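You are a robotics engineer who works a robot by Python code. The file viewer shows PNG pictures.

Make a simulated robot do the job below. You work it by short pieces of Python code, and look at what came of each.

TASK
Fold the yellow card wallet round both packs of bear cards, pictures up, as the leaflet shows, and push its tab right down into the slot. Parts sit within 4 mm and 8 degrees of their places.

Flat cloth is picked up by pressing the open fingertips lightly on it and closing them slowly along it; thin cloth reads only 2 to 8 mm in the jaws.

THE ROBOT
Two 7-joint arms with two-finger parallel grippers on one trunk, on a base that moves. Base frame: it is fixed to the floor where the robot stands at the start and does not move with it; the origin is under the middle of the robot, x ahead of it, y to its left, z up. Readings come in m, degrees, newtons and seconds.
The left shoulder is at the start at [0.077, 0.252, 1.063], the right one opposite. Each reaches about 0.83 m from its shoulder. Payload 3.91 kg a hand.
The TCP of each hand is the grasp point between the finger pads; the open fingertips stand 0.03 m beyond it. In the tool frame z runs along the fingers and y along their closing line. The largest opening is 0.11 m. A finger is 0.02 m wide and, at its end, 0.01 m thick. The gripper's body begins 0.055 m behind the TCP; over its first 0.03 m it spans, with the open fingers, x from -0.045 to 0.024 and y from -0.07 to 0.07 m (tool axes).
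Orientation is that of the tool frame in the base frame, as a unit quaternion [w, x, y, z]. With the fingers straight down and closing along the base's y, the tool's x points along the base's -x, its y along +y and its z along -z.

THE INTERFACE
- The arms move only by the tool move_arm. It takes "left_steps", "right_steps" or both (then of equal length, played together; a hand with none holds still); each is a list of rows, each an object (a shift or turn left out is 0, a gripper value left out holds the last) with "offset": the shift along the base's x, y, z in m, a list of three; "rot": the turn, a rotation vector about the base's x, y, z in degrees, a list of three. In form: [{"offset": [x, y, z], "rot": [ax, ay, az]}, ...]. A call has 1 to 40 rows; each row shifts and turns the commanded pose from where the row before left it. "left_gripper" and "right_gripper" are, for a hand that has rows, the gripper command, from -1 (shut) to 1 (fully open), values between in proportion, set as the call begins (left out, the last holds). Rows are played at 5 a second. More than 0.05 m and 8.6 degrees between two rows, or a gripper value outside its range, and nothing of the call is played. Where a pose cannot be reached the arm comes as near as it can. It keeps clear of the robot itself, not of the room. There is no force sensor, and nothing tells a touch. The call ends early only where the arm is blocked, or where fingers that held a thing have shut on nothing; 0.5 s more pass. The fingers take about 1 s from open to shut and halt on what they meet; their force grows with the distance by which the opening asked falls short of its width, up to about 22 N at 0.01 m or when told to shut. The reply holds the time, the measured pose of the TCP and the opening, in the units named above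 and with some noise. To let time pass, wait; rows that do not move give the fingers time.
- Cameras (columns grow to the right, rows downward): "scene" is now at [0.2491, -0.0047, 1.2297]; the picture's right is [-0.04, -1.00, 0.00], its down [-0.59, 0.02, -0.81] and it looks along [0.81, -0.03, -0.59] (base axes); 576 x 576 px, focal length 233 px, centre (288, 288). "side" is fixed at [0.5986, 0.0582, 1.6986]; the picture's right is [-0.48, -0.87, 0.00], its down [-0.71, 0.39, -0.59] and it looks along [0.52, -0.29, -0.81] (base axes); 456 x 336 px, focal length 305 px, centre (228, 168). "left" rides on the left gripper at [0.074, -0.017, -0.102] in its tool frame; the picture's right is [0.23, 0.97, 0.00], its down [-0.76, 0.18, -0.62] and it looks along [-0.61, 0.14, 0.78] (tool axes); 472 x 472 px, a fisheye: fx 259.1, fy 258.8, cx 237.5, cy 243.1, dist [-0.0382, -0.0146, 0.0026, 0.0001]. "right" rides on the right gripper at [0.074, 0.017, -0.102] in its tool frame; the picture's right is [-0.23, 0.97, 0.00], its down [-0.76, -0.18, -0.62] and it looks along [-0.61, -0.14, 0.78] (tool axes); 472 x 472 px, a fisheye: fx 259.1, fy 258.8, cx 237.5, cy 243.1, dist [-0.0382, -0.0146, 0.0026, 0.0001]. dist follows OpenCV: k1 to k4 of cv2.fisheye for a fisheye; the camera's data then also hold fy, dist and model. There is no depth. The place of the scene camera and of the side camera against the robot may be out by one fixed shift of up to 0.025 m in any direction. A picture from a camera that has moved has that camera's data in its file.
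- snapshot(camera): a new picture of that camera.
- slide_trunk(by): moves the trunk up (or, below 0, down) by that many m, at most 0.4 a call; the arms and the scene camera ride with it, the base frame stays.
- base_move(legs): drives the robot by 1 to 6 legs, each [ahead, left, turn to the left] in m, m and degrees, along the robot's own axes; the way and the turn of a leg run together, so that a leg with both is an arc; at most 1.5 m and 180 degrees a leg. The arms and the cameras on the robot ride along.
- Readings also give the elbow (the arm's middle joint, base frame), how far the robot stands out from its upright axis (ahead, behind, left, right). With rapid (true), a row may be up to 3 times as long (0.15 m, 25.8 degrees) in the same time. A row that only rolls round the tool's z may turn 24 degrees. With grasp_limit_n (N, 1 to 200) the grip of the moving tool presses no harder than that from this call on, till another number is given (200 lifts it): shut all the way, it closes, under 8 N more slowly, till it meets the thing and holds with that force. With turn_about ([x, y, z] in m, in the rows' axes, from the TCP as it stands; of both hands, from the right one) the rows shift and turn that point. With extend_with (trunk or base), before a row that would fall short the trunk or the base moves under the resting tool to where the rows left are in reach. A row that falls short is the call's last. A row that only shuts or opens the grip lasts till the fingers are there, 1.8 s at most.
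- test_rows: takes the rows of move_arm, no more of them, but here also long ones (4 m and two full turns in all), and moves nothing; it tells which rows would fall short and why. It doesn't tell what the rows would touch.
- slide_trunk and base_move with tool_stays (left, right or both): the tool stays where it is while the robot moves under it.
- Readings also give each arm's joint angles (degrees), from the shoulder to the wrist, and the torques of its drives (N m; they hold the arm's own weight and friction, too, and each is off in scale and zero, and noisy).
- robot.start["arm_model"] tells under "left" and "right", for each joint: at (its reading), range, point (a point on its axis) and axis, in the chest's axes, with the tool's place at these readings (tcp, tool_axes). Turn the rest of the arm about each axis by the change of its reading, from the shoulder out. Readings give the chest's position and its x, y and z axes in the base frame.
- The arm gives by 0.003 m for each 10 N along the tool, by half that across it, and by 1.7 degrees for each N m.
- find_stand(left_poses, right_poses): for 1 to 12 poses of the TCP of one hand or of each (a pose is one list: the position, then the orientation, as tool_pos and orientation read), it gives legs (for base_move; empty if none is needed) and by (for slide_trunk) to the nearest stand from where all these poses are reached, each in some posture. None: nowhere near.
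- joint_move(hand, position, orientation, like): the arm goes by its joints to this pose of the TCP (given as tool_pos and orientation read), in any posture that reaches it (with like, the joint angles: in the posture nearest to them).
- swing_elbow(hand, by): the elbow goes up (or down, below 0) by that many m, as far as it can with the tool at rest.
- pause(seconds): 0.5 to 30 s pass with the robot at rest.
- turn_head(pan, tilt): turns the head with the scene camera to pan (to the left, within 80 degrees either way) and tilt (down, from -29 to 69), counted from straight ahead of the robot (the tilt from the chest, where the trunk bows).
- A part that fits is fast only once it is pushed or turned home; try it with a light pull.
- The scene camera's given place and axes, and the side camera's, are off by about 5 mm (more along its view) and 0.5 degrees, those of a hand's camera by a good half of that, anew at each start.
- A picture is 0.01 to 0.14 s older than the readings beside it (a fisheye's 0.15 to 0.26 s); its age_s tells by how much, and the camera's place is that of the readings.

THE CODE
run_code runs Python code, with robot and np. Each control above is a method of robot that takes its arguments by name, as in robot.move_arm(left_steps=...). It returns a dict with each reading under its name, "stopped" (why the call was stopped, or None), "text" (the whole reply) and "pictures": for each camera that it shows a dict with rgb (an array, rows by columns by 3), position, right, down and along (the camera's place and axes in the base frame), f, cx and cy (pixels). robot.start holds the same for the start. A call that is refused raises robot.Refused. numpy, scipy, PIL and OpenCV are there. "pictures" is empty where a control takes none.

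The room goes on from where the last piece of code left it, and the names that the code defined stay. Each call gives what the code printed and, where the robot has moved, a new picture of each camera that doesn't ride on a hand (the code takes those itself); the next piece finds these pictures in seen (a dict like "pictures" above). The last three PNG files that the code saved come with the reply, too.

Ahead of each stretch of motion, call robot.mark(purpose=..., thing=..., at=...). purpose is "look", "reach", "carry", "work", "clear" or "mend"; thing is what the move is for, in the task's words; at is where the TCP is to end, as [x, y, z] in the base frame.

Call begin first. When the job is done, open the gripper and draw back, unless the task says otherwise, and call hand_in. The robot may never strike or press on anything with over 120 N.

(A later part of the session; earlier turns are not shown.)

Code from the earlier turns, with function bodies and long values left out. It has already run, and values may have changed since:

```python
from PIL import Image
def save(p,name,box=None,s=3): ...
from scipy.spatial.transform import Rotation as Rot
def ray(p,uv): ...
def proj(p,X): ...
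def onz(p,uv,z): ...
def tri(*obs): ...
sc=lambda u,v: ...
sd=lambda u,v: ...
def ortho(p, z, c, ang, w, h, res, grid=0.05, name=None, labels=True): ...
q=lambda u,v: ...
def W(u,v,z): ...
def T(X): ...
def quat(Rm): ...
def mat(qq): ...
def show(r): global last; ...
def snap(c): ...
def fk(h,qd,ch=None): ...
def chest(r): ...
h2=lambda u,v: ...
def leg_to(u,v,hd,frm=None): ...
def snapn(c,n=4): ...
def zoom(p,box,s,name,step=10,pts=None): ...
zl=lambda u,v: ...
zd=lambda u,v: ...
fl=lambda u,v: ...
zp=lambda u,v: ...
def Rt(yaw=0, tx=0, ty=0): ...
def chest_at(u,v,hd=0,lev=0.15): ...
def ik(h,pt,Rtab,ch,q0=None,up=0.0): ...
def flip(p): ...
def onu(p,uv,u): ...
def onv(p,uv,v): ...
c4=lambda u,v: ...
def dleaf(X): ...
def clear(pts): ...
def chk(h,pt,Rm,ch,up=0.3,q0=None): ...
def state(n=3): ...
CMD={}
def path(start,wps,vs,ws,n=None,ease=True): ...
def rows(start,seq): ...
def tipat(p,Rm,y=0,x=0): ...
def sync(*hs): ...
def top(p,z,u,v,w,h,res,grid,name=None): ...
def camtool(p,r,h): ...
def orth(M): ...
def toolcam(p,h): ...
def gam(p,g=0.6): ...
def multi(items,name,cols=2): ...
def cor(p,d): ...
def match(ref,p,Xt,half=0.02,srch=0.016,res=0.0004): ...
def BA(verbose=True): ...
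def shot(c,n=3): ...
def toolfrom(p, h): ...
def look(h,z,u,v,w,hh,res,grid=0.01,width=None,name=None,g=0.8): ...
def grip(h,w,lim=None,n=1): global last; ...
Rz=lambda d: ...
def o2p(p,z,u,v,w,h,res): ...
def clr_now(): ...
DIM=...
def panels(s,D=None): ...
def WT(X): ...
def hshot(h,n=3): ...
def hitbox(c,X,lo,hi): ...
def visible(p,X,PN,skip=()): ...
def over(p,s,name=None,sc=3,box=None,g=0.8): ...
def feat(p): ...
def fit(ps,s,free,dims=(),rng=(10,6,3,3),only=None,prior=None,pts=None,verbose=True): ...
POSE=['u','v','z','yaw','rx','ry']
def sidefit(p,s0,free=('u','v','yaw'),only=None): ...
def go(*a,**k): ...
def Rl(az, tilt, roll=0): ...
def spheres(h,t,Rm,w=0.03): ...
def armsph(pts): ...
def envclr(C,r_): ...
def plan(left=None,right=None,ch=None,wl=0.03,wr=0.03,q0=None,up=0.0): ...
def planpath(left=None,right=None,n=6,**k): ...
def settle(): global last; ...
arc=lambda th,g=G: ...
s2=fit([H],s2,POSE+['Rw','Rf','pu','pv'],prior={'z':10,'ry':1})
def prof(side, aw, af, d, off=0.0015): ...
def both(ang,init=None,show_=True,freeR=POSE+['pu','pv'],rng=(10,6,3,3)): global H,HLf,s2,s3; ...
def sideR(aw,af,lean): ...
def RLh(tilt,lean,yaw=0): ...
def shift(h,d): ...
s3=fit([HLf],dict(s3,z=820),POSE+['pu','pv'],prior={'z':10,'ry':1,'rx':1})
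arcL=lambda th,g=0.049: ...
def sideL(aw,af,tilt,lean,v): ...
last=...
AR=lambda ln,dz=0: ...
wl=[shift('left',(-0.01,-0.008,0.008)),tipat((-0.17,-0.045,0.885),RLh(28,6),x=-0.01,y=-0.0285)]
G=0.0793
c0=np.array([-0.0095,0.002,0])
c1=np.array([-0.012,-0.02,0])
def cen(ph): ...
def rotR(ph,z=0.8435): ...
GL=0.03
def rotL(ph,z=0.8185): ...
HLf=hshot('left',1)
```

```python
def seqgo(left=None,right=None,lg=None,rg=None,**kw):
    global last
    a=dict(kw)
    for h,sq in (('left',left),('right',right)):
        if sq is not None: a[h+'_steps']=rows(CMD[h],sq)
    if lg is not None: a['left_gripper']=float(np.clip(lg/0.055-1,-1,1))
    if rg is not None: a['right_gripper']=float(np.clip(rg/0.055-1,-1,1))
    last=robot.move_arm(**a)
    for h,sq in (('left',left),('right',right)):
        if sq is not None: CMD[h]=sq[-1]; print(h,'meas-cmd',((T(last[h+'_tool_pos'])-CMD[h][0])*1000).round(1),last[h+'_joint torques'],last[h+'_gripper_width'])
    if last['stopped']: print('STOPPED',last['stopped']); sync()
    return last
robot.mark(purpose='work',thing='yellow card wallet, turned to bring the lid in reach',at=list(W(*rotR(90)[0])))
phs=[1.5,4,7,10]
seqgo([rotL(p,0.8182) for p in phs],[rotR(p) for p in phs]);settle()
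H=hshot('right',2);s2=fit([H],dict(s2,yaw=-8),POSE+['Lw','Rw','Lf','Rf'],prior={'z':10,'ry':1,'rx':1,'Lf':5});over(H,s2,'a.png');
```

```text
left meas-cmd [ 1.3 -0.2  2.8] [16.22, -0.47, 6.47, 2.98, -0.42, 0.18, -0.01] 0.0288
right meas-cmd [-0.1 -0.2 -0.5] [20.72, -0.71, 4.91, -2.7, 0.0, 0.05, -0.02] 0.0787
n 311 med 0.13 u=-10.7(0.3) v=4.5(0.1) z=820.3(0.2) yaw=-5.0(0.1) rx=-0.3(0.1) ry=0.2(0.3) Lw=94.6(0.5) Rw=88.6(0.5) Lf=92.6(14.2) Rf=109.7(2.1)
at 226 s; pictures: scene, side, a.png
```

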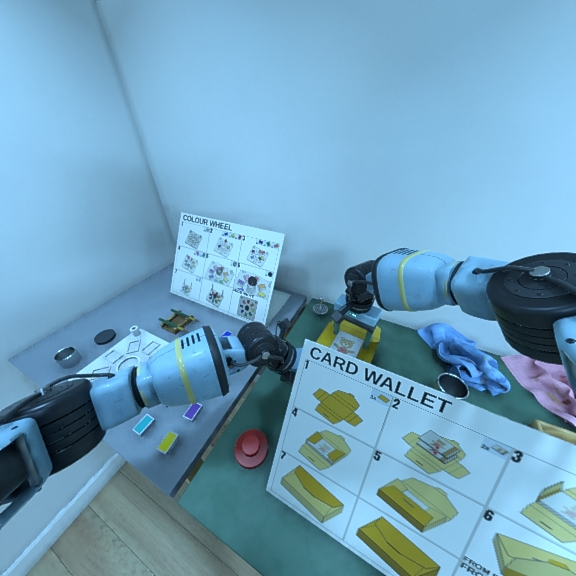

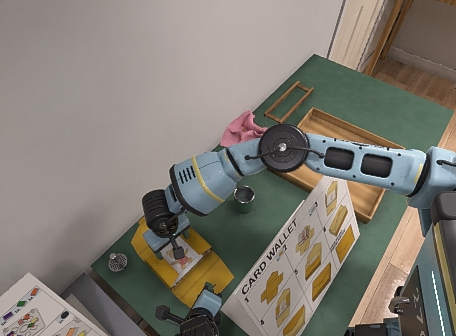

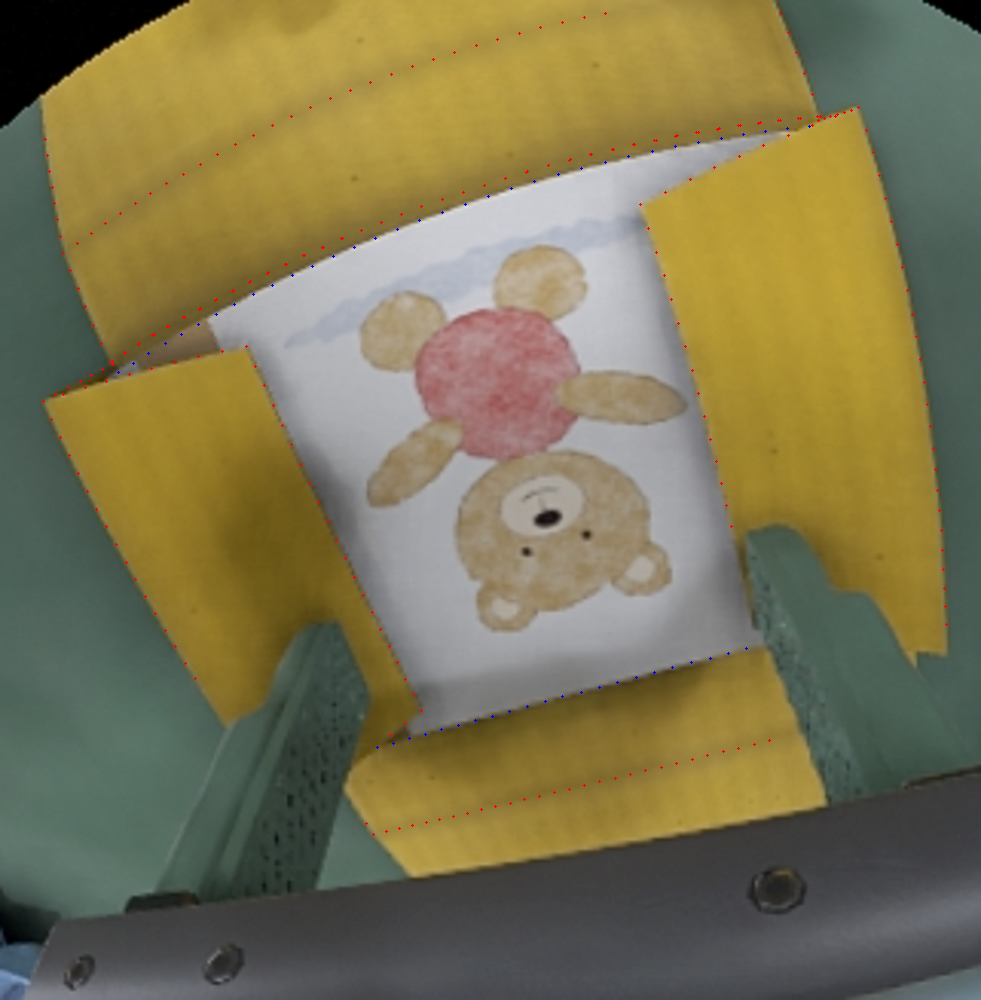

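```python
H0=HLf;HLf=hshot('left',2);save(HLf,'a.png',None,2)
sa=fit([H0],dict(s2,u=-11,v=3,yaw=0,z=817,Lw=90,Rw=98,Rf=100,Lf=100),POSE,prior={'z':10,'ry':1,'rx':1})
s3=fit([HLf],dict(s2,z=817,Lf=100),POSE,prior={'z':10,'ry':1,'rx':1})
def local(s,X): return (Rz(-s['yaw'])@(np.array(X)*1000-[s['u'],s['v'],s['z']])).round(1)
for p,s_ in ((H0,sa),(HLf,s3)):
    t,Rm,w=p['tool'];print(local(s_,t+Rm@np.array([-0.01,-w/2-0.009,0.03])))
over(HLf,s3,'b.png');
```

```text
n 295 med 0.26 u=-9.5(0.2) v=0.5(0.1) z=816.7(0.3) yaw=1.0(0.1) rx=0.3(0.1) ry=-0.5(0.2)
n 336 med 0.29 u=-11.8(0.2) v=3.0(0.1) z=817.4(0.3) yaw=-5.0(0.1) rx=0.3(0.1) ry=0.5(0.2)
[ -27.  -134.1    1.3]
[ -33.8 -134.     1.1]
at 226 s; pictures: a.png, b.png
```

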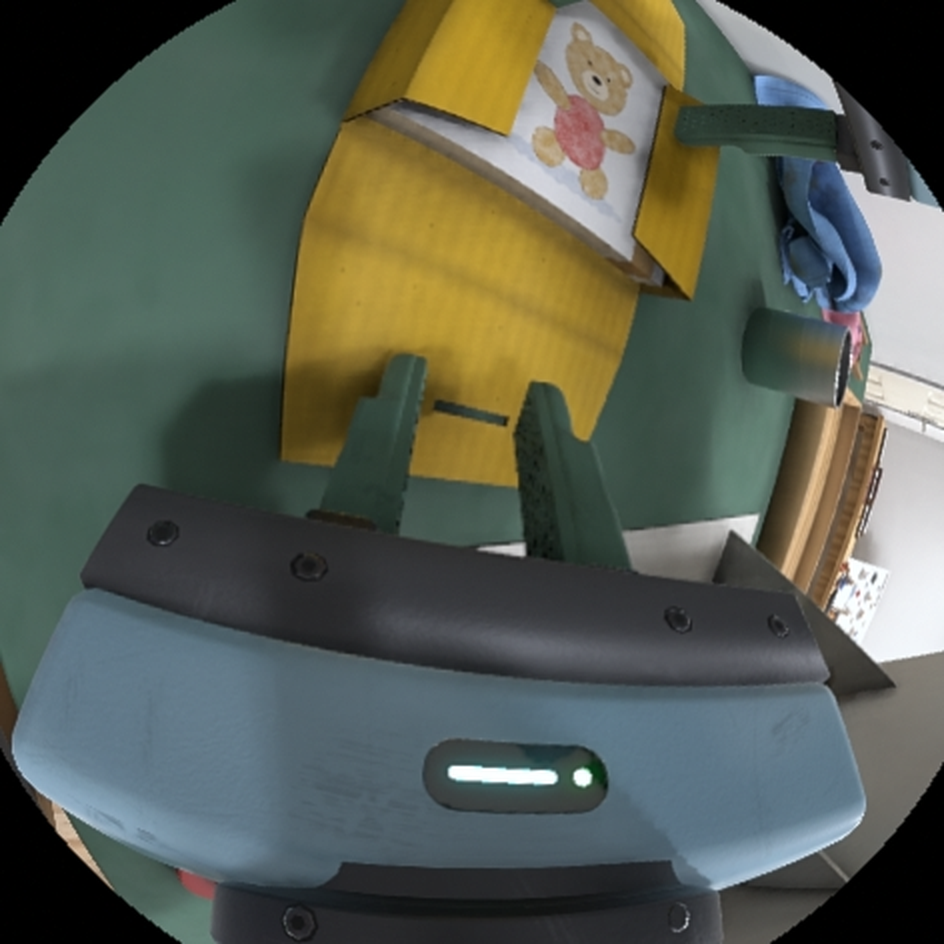

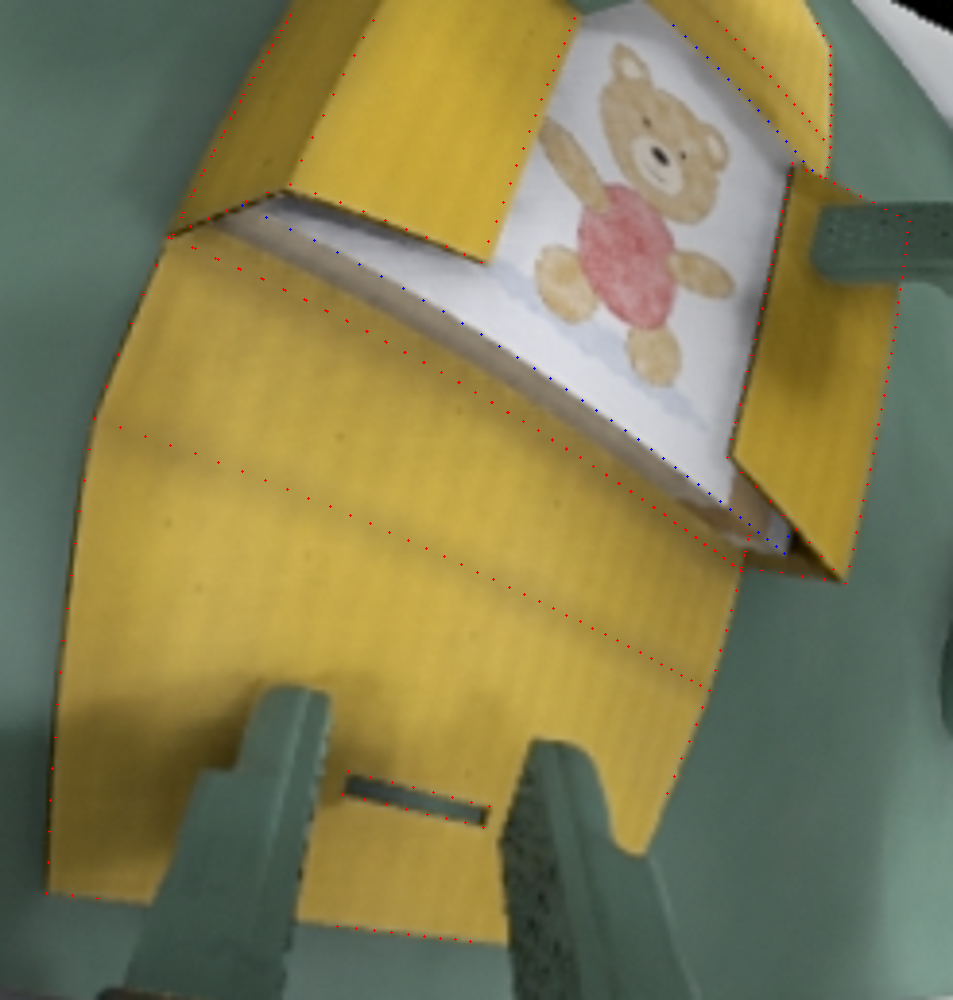

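```python
def turn(to,n,zl=0.8168,dv=(0,0),offR=(0.001,0.0386),pv_=0.015):
    global s2,s3,H,HLf
    ph0=-s2['yaw']; cR=np.array([s2['u'],s2['v'],0])/1000; pivot=cR+Rz(-ph0)@np.array([0,pv_,0])
    pl=CMD['left'][0]+CMD['left'][1]@np.array([-0.01,-GL/2-0.009,0.03]); pl[2]=zl
    w=np.ones(n);w[0]=w[-1]=0.6;fs=np.cumsum(w)/w.sum();SL=[];SR=[]
    for f in fs:
        ph=ph0+(to-ph0)*f; d=np.array([dv[0],dv[1],0])*f; M=Rz(-(ph-ph0))
        SL.append(tipat(pivot+d+M@(pl-pivot),RLh(22+16*ph/90,36-12*ph/90),x=-0.01,y=-GL/2-0.009))
        SR.append(tipat(pivot+d+M@(cR-pivot)+Rz(-ph)@np.array([offR[0],offR[1],0.8435]),Rz(-ph)@Rt(0,-28*np.clip((ph-15)/75,0,1),0),x=-0.01))
    plan(SL[-1],SR[-1],wl=GL,wr=G)
    seqgo(SL,SR);settle();clr_now()
    c=(pivot+d+M@(cR-pivot))*1000
    H=hshot('right',2);s2=fit([H],dict(s2,yaw=-to+1,u=c[0],v=c[1],rx=0,ry=0,Lf=196-s2['Lw']),POSE+['Lw','Rw','Lf','Rf'],prior={'z':10,'ry':1,'rx':1,'Lf':3});over(H,s2,'a.png')
    print('left finger on card at',local(s2,CMD['left'][0]+CMD['left'][1]@np.array([-0.01,-GL/2-0.009,0.03])))
turn(22,6)
```

```text
l [  72.   17.  -74.   76. -106.   48.   30.]  {'table': 27} | r [ 105.   12. -127.   46.  -60.   64. -105.]  {} | hands 66
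left meas-cmd [ 0.9 -0.4  4.5] [16.86, -0.23, 5.08, 2.33, -0.78, 0.05, 0.0] 0.0285
right meas-cmd [ 0.6 -0.8  0.5] [20.67, -0.47, 4.69, -1.89, 0.19, 0.13, 0.03] 0.0787
left leaflet clearance 0.073
right leaflet clearance 0.043
n 306 med 0.13 u=-13.9(0.3) v=10.7(0.1) z=819.9(0.2) yaw=-14.9(0.1) rx=-0.4(0.2) ry=0.6(0.4) Lw=92.4(0.6) Rw=83.7(0.6) Lf=93.9(17.3) Rf=112.2(1.9)
left finger on card at [ -51.6 -135.5   -3.1]
at 228 s; pictures: scene, side, a.png
```

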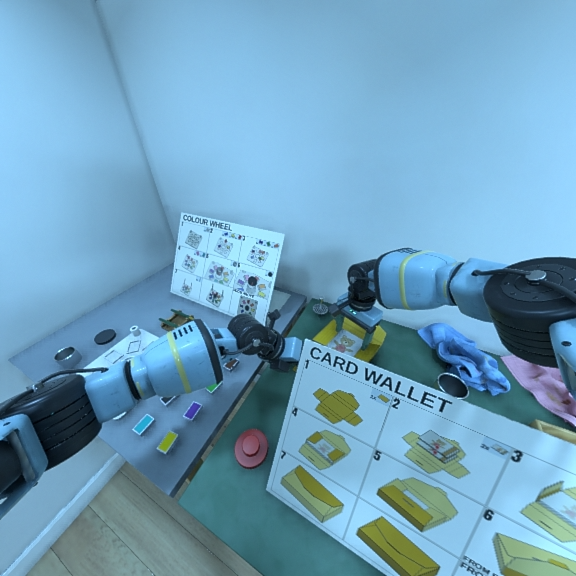

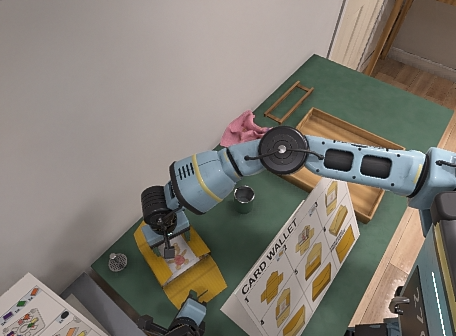

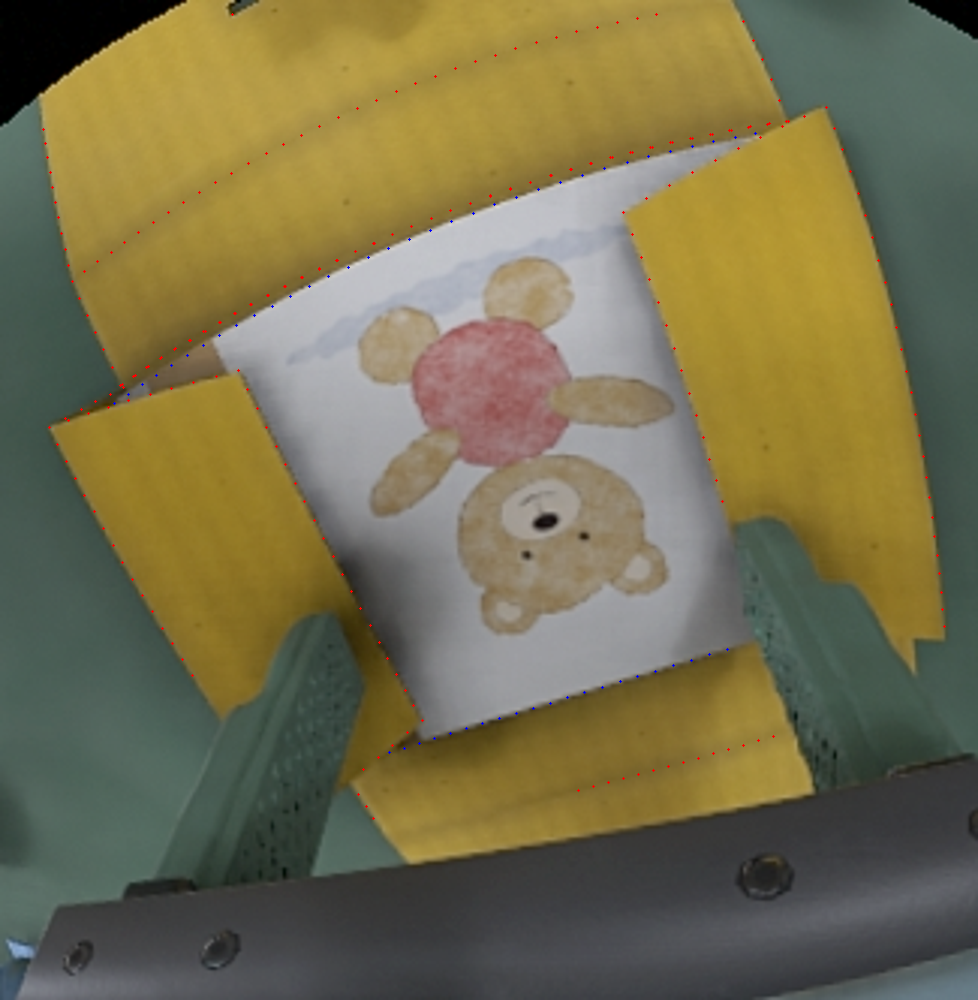

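```python
def wpt(s,x,y,z): return np.array([s['u'],s['v'],0])/1000+Rz(s['yaw'])@np.array([x,y,z])
ys=s2['yaw']
RHold=tipat(wpt(s2,0,0.040,0.8405),Rz(ys)@Rt(0,-2,0),x=-0.01)
def RF(tilt,lean,top=True,s=None):
    # slot-flap hand: closing axis along wallet y, leaned outward, tilted toward wallet -x
    s=s or s2
    Rm=Rz(s['yaw'])@Rot.from_euler('x',lean,degrees=True).as_matrix()@Rot.from_euler('y',-tilt,degrees=True).as_matrix()@Rt(90)
    return Rm if top else Rm@Rz(180)
def FP(x,out,z,tilt,lean,g,top=True,s=None,extra=0):
    sg=1 if top else -1
    return tipat(wpt(s or s2,x,-0.056-out,z),RF(tilt,lean,top,s),x=-0.01*sg*np.sign(tilt),y=sg*(g/2+extra))
for top_ in (True,False):
  for x,tl in ((-0.02,25),(-0.04,33)):
    print(top_,x,tl)
    for th,g in ((0,0.055),(20,0.05),(40,0.03),(65,0.01)):
        plan(FP(x,0.097*np.cos(np.radians(th)),0.818+0.097*np.sin(np.radians(th))*(0.8 if th>50 else 1),tl,2.2+0.5*min(th,50),g,top_),RHold,wl=g,wr=G,q0={'left':[80,15,-85,80,-104,45,-50 if top_ else 120]})
```

```text
True -0.02 25
l [ 84.  -6. -82.  37. -87.  76. -94.]  {'table': 35} | r [ 103.   11. -124.   41.  -63.   66. -113.]  {'leaf': 33} | hands 7
l [ 85.   5. -82.  59. -88.  68. -86.]  {} | r [ 103.   11. -124.   41.  -63.   66. -113.]  {'leaf': 33} | hands 3
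l [ 86.  11. -83.  71. -90.  59. -83.]  {} | r [ 103.   11. -124.   41.  -63.   66. -113.]  {'leaf': 33} | hands 10
l [ 86.  10. -84.  68. -89.  54. -87.]  {} | r [ 103.   11. -124.   41.  -63.   66. -113.]  {'leaf': 33} | hands 0
True -0.04 33
l [  85.  -15.  -78.   11.  -78.   82. -113.]  {'table': 33} | r [ 103.   11. -124.   41.  -63.   66. -113.]  {'leaf': 33} | hands 6
l [ 83.   4. -75.  49. -82.  73. -99.]  {} | r [ 103.   11. -124.   41.  -63.   66. -113.]  {'leaf': 33} | hands 24
l [ 86.  11. -83.  62. -75.  61. -99.]  {} | r [ 103.   11. -124.   41.  -63.   66. -113.]  {'leaf': 33} | hands 27
l [  88.    9.  -86.   58.  -70.   56. -104.]  {} | r [ 103.   11. -124.   41.  -63.   66. -113.]  {'leaf': 33} | hands 19
False -0.02 25
l [ 83.  -6. -80.  37. -88.  77.  86.]  {'table': 35} | r [ 103.   11. -124.   41.  -63.   66. -113.]  {'leaf': 33} | hands -5
l [ 88.   5. -89.  59. -82.  65.  94.]  {} | r [ 103.   11. -124.   41.  -63.   66. -113.]  {'leaf': 33} | hands -1
l [ 83.  11. -77.  71. -95.  63.  96.]  {} | r [ 103.   11. -124.   41.  -63.   66. -113.]  {'leaf': 33} | hands 11
l [ 82.   9. -75.  68. -96.  59.  93.]  {} | r [ 103.   11. -124.   41.  -63.   66. -113.]  {'leaf': 33} | hands 0
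False -0.04 33
l [ 85. -15. -80.  11. -76.  81.  67.] ERR 0.001 0.3 {'table': 33} | r [ 103.   11. -124.   41.  -63.   66. -113.]  {'leaf': 33} | hands 24
l [ 85.   4. -81.  49. -77.  71.  81.]  {} | r [ 103.   11. -124.   41.  -63.   66. -113.]  {'leaf': 33} | hands 10
l [ 83.  11. -76.  62. -81.  65.  82.]  {} | r [ 103.   11. -124.   41.  -63.   66. -113.]  {'leaf': 33} | hands 22
l [ 82.   8. -74.  58. -82.  62.  78.]  {} | r [ 103.   11. -124.   41.  -63.   66. -113.]  {'leaf': 33} | hands 14
at 228 s; pictures: none, as the robot has not moved
```

```python
robot.mark(purpose='mend',thing='yellow card wallet, turned to bring the lid in reach',at=list(W(*RHold[0])))
G=0.0705
HLf=hshot('left',2);s3=fit([HLf],dict(s2,z=816,Lf=100),POSE,prior={'z':10,'ry':1,'rx':1})
Rm=RLh(28,33)
tipL=lambda p,Rm:tipat(p,Rm,x=-0.0095,y=-GL/2-0.0095)
GL=0.0295
r=go([shift('left',(0.003,0,0.009)),tipL(wpt(s2,-0.006,-0.1285,0.8265),Rm)],tipat(wpt(s2,0.001,0.039,0.8435),Rz(ys)@Rt(0,-2,0),x=-0.01),rg=G,vs=0.015,quiet=True);settle()
H=hshot('right',2);s2=fit([H],dict(s2,Lw=96,Rw=96,Lf=100,Rf=100),POSE+['Lw','Rw','Lf','Rf'],prior={'z':10,'ry':1,'rx':1,'Lf':3});over(H,s2,'a.png')
HLf=hshot('left',2);s3=fit([HLf],dict(s2,z=819.5,Lf=100),POSE,prior={'z':10,'ry':1,'rx':1},only=['Fw','Ff','Bl','Bw']);over(HLf,s3,'b.png')
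print(last['left_gripper_width'],local(s3,CMD['left'][0]+CMD['left'][1]@np.array([-0.0095,-GL/2-0.0095,0.03])))
```

```text
n 375 med 0.39 u=-17.1(0.3) v=11.0(0.2) z=816.9(0.3) yaw=-14.7(0.1) rx=0.3(0.1) ry=0.1(0.2)
left cmd [-0.0493 -0.1176  0.8657] meas-cmd mm [-0.3  1.5  0.7]
right cmd [-0.0052  0.0395  0.8738] meas-cmd mm [0.1 0.8 0.6]
n 310 med 0.13 u=-12.6(0.3) v=12.2(0.1) z=820.3(0.2) yaw=-14.4(0.1) rx=-0.2(0.1) ry=0.9(0.3) Lw=84.2(0.6) Rw=91.8(0.5) Lf=100.7(2.5) Rf=110.7(24.2)
n 102 med 0.08 u=-11.8(0.3) v=10.9(0.2) z=820.1(1.2) yaw=-14.6(0.2) rx=0.1(0.1) ry=-0.4(0.9)
0.0301 [  -8.6 -129.2    6.4]
at 230 s; pictures: scene, side, a.png, b.png
```

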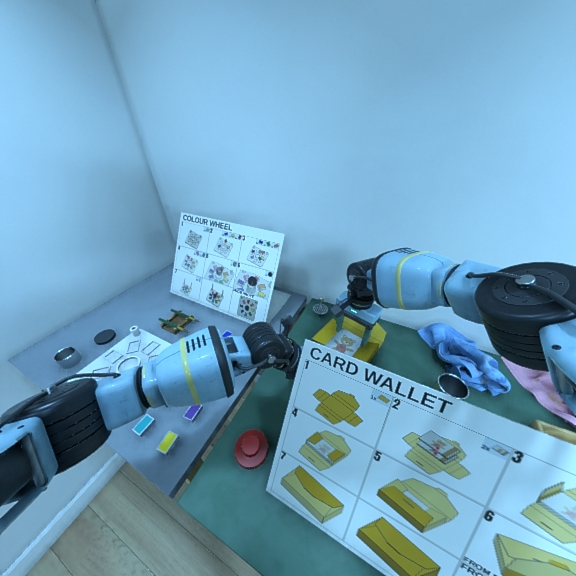

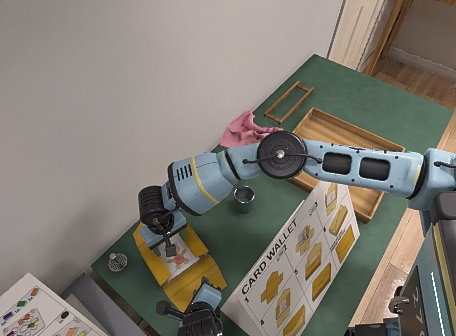

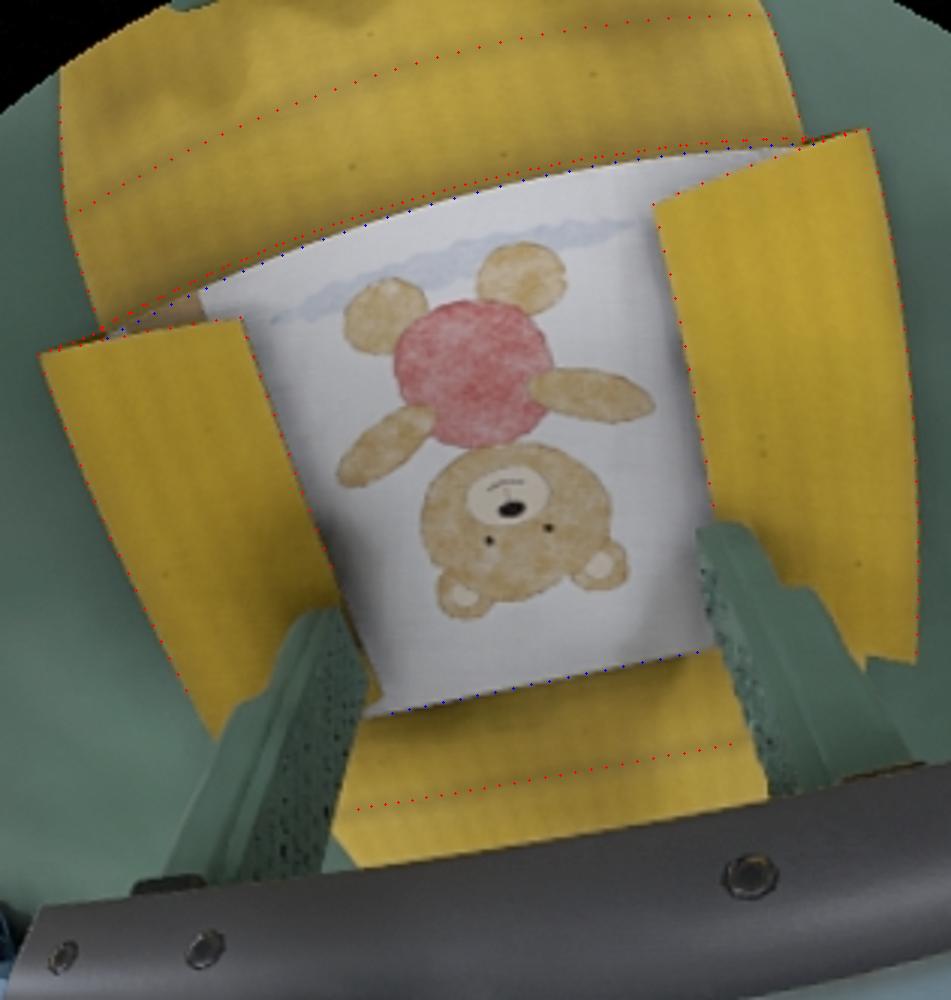

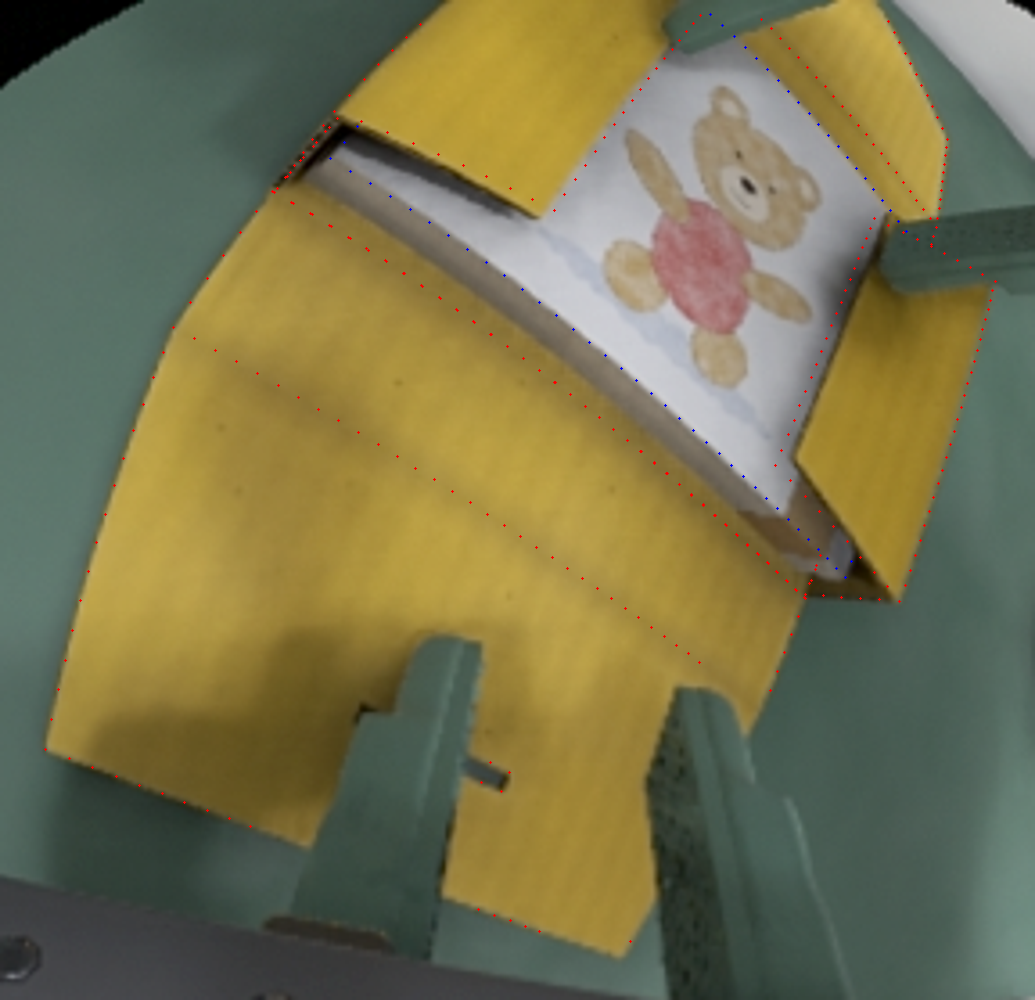

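```python
r=go([tipL(wpt(s3,-0.008,-0.1285,0.8215),Rm),tipL(wpt(s3,-0.009,-0.1285,0.8172),Rm),tipL(wpt(s3,-0.016,-0.1285,0.8168),Rm)],shift('right',(0,0,-0.003)),vs=0.004,quiet=True);settle();show(last)
H=hshot('right',2);s2=fit([H],s2,POSE+['Lw','Rw','Lf','Rf'],prior={'z':10,'ry':1,'rx':1,'Lf':3});over(H,s2,'a.png')
HLf=hshot('left',2);s3=fit([HLf],s3,POSE,prior={'z':10,'ry':1,'rx':1},only=['Fw','Ff','Bl','Bw']);over(HLf,s3,'b.png')
print(local(s3,CMD['left'][0]+CMD['left'][1]@np.array([-0.0095,-GL/2-0.0095,0.03])))
```

```text
left cmd [-0.0563 -0.1151  0.856 ] meas-cmd mm [2.  1.2 4. ]
right cmd [-0.0052  0.0395  0.8708] meas-cmd mm [ 1.1  0.2 -0.5]
stopped: None  t 232.4
left T [-0.0545 -0.1139  0.86  ] w 0.0287 x [-0.256  0.881  0.399] z [ 0.487  0.474 -0.734] elb [-0.309 -0.468  1.031]
   q [70.7, 14.5, -76.2, 80.1, -114.6, 45.4, 39.3] tq [15.42, 0.77, 5.07, 3.0, -0.55, 0.62, 0.07]
right T [-0.0041  0.0398  0.8704] w 0.0699 x [-0.258 -0.965  0.036] z [-0.006 -0.036 -0.999] elb [ 0.205 -0.146  1.182]
   q [103.5, 11.1, -125.4, 42.4, -61.8, 65.1, -113.1] tq [21.15, -0.28, 4.49, -3.11, -0.23, -0.18, -0.09]
base [ 0.1092 -0.602 ] 49.8 trunk [-0.473, 0.041] out [0.682, 0.28, 0.38, 0.371] chest [ 0.1002 -0.5891  1.2245] [0.1854, 0.2179, 0.9582]
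n 311 med 0.15 u=-14.3(0.3) v=13.1(0.1) z=820.2(0.2) yaw=-14.9(0.1) rx=-0.2(0.1) ry=0.5(0.3) Lw=88.2(0.6) Rw=90.5(0.5) Lf=100.7(1.5) Rf=111.4(22.8)
n 97 med 0.07 u=-16.3(0.3) v=11.4(0.2) z=814.9(0.7) yaw=-14.9(0.2) rx=-0.2(0.1) ry=-0.3(0.5)
[ -10.9 -127.9    1.9]
at 232 s; pictures: scene, side, a.png, b.png
```

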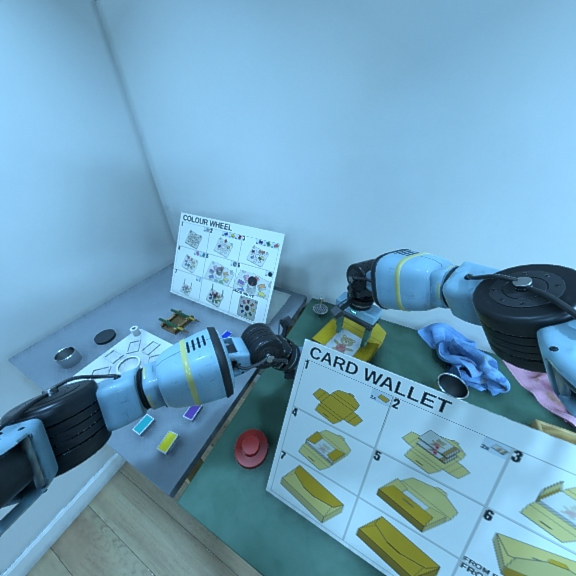

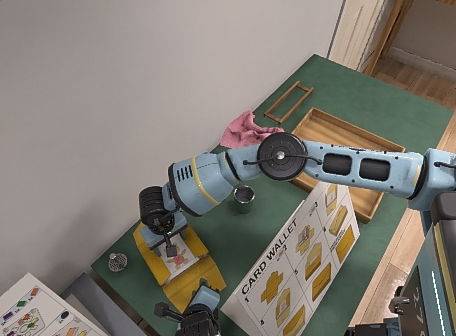

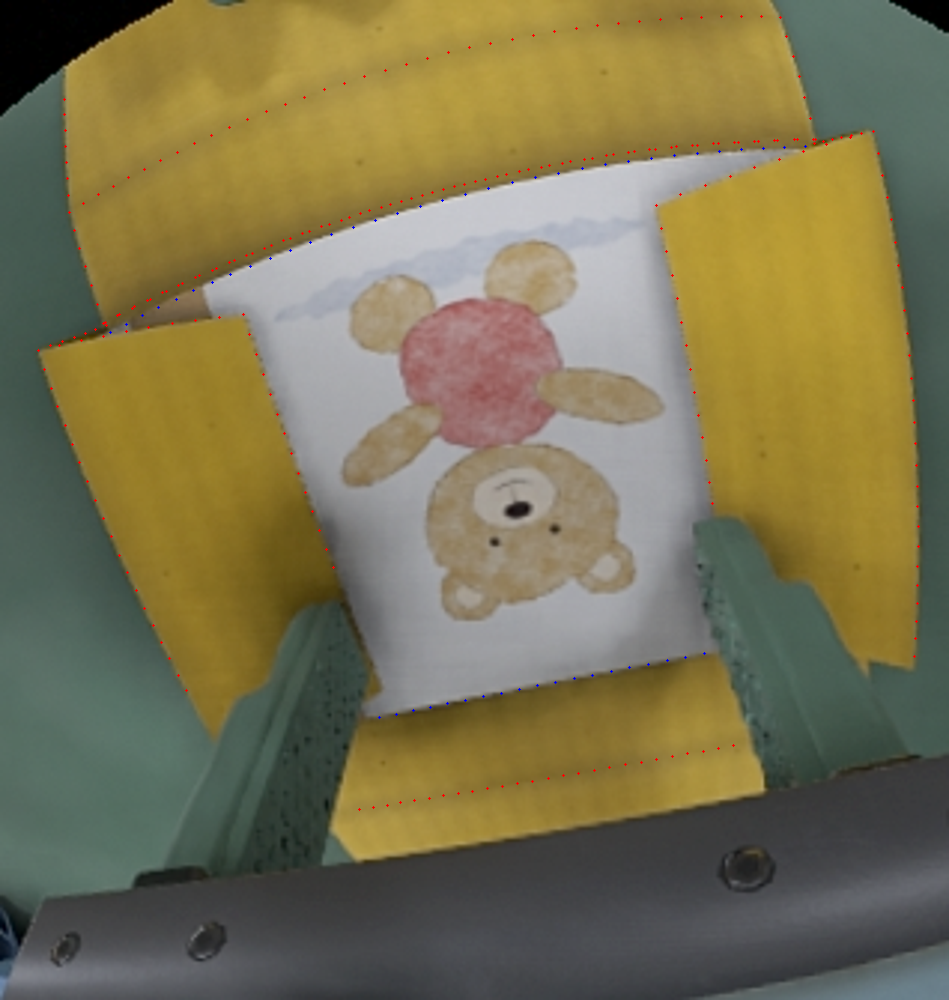

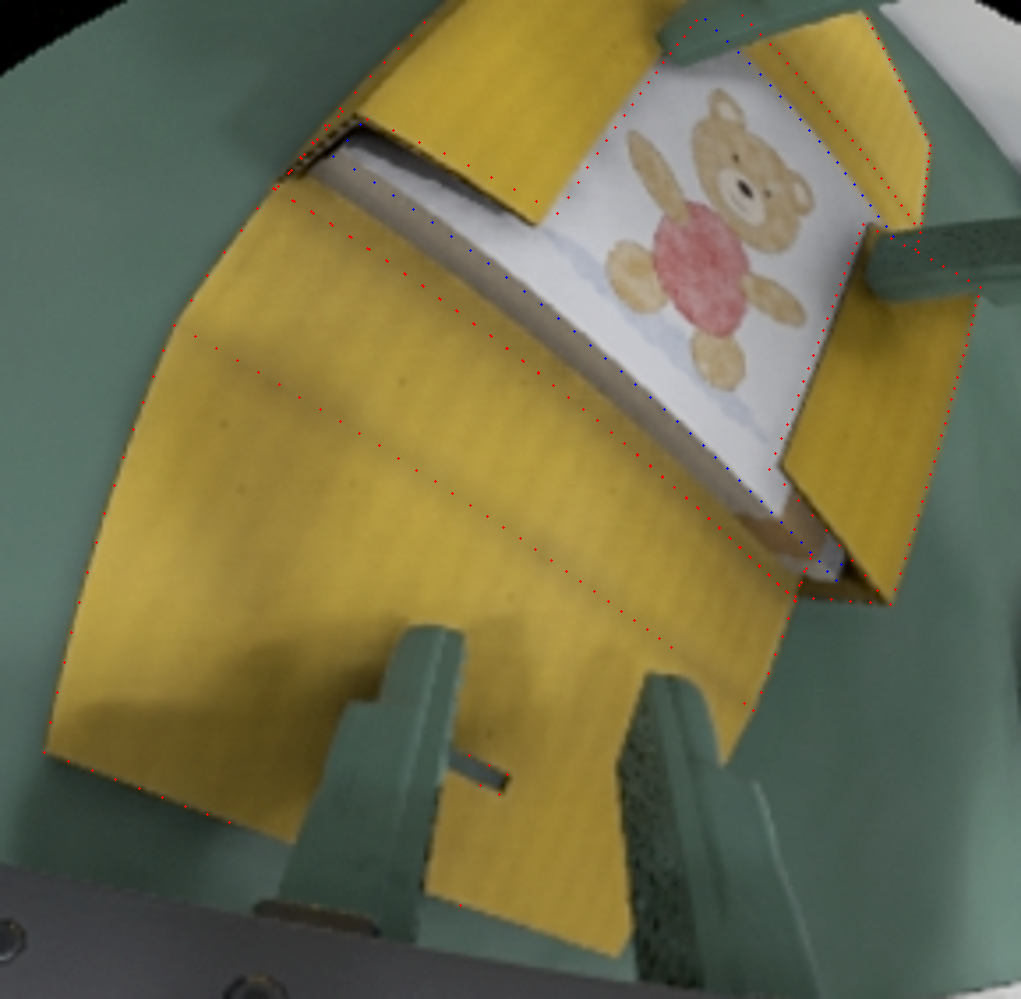

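```python
ys=s2['yaw']
RHold=tipat(wpt(s2,0.0005,0.0385,0.8362),Rz(ys)@Rt(0,-2,-1),x=-0.01)
print(RHold[0],CMD['right'][0])
for x,tl in ((-0.03,24),(-0.038,24),(-0.033,28)):
    print(x,tl)
    for th,g,ln in ((0,0.055,2.2),(15,0.05,10),(30,0.04,20),(45,0.02,30),(70,0.02,42)):
        plan(FP(x,0.097*np.cos(np.radians(th)),0.818+0.097*np.sin(np.radians(th))*(0.85 if th>50 else 1),tl,ln,g),None,wl=g,wr=G,q0={'left':[80,15,-85,80,-104,45,-50]})
for az,tl in ((45,58),(50,55),(45,62)):
  for p in ((-0.045,-0.105,0.88),(-0.045,-0.06,0.895),(-0.045,-0.03,0.88),(-0.045,-0.025,0.852)):
    plan(tipat(wpt(s2,*p),Rl(az,tl),x=-0.01),None,wl=0,wr=G)
```

```text
[-0.0068  0.0416  0.8665] [-0.0052  0.0395  0.8708]
-0.03 24
l [ 84.  -7. -82.  35. -87.  77. -95.]  {'table': 35} | hands 1
l [ 89.   3. -91.  55. -79.  66. -88.]  {} | hands 9
l [ 87.  11. -86.  68. -87.  59. -85.]  {} | hands 11
l [ 87.  16. -86.  77. -91.  50. -84.]  {'leaf': 35} | hands 26
l [ 85.  15. -85.  76. -93.  39. -89.]  {} | hands 21
-0.038 24
l [ 84.  -7. -79.  33. -89.  78. -97.]  {'table': 35} | hands 0
l [ 89.   4. -91.  53. -79.  66. -90.]  {} | hands 14
l [ 86.  11. -84.  67. -88.  61. -86.]  {} | hands 15
l [ 86.  16. -85.  76. -91.  51. -85.]  {'leaf': 39} | hands 30
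l [ 85.  16. -85.  75. -92.  39. -91.]  {} | hands 25
-0.033 28
l [  83.   -9.  -77.   28.  -87.   79. -101.]  {'table': 34} | hands 0
l [ 84.   3. -80.  51. -84.  72. -93.]  {} | hands 16
l [ 86.  11. -84.  65. -82.  61. -91.]  {} | hands 16
l [ 88.  16. -87.  74. -82.  49. -91.]  {} | hands 30
l [  87.   15.  -88.   72.  -80.   37. -100.]  {} | hands 25
l [ 71.  21. -73.  79. -95.  33. -33.]  {} | hands 78
l [ 72.  12. -67.  68. -95.  38. -38.]  {} | hands 39
l [ 72.   5. -63.  55. -91.  39. -48.]  {} | hands 28
l [ 70.   1. -61.  47. -89.  39. -57.]  {} | hands 26
l [  79.   22.  -84.   83. -106.   27.  -11.]  {} | hands 75
l [  78.   14.  -78.   72. -101.   32.  -20.]  {} | hands 36
l [ 75.   6. -71.  60. -99.  35. -32.]  {} | hands 20
l [ 73.   3. -69.  53. -96.  34. -40.]  {} | hands 18
l [ 67.  21. -69.  79. -93.  32. -39.]  {} | hands 81
l [ 72.  13. -69.  68. -88.  33. -44.]  {} | hands 43
l [ 71.   6. -65.  55. -84.  36. -55.]  {} | hands 34
l [ 68.   1. -59.  47. -84.  38. -63.]  {} | hands 33
at 232 s; pictures: none, as the robot has not moved
```

```python
import inspect
print(DIM)
S=shot('scene');D_=shot('side');H=hshot('right',2);HLf=hshot('left',2)
Image.fromarray(np.hstack([H['rgb'],HLf['rgb']])).resize((1888,944),Image.BICUBIC).save('a.png')
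Image.fromarray(S['rgb']).resize((1152,1152),Image.BICUBIC).save('b.png')
Image.fromarray(D_['rgb']).resize((1368,1008),Image.BICUBIC).save('c.png')
```

```text
{'a': 76.0, 'b': 56.0, 'sw': 55.1, 'hs': 28.0, 'ls': 39.9, 'ts': 43.5, 'hf': 30.5, 'lf': 66.3, 'tf': 64.2, 'sl': 42.0, 'hb': 33.0, 'lb': 72.2, 'cb': 46.3, 'wb': 68.5, 'tb': 20.0, 'lt': 13.9, 'wf': 76.5}
at 232 s; pictures: a.png, b.png, c.png
```

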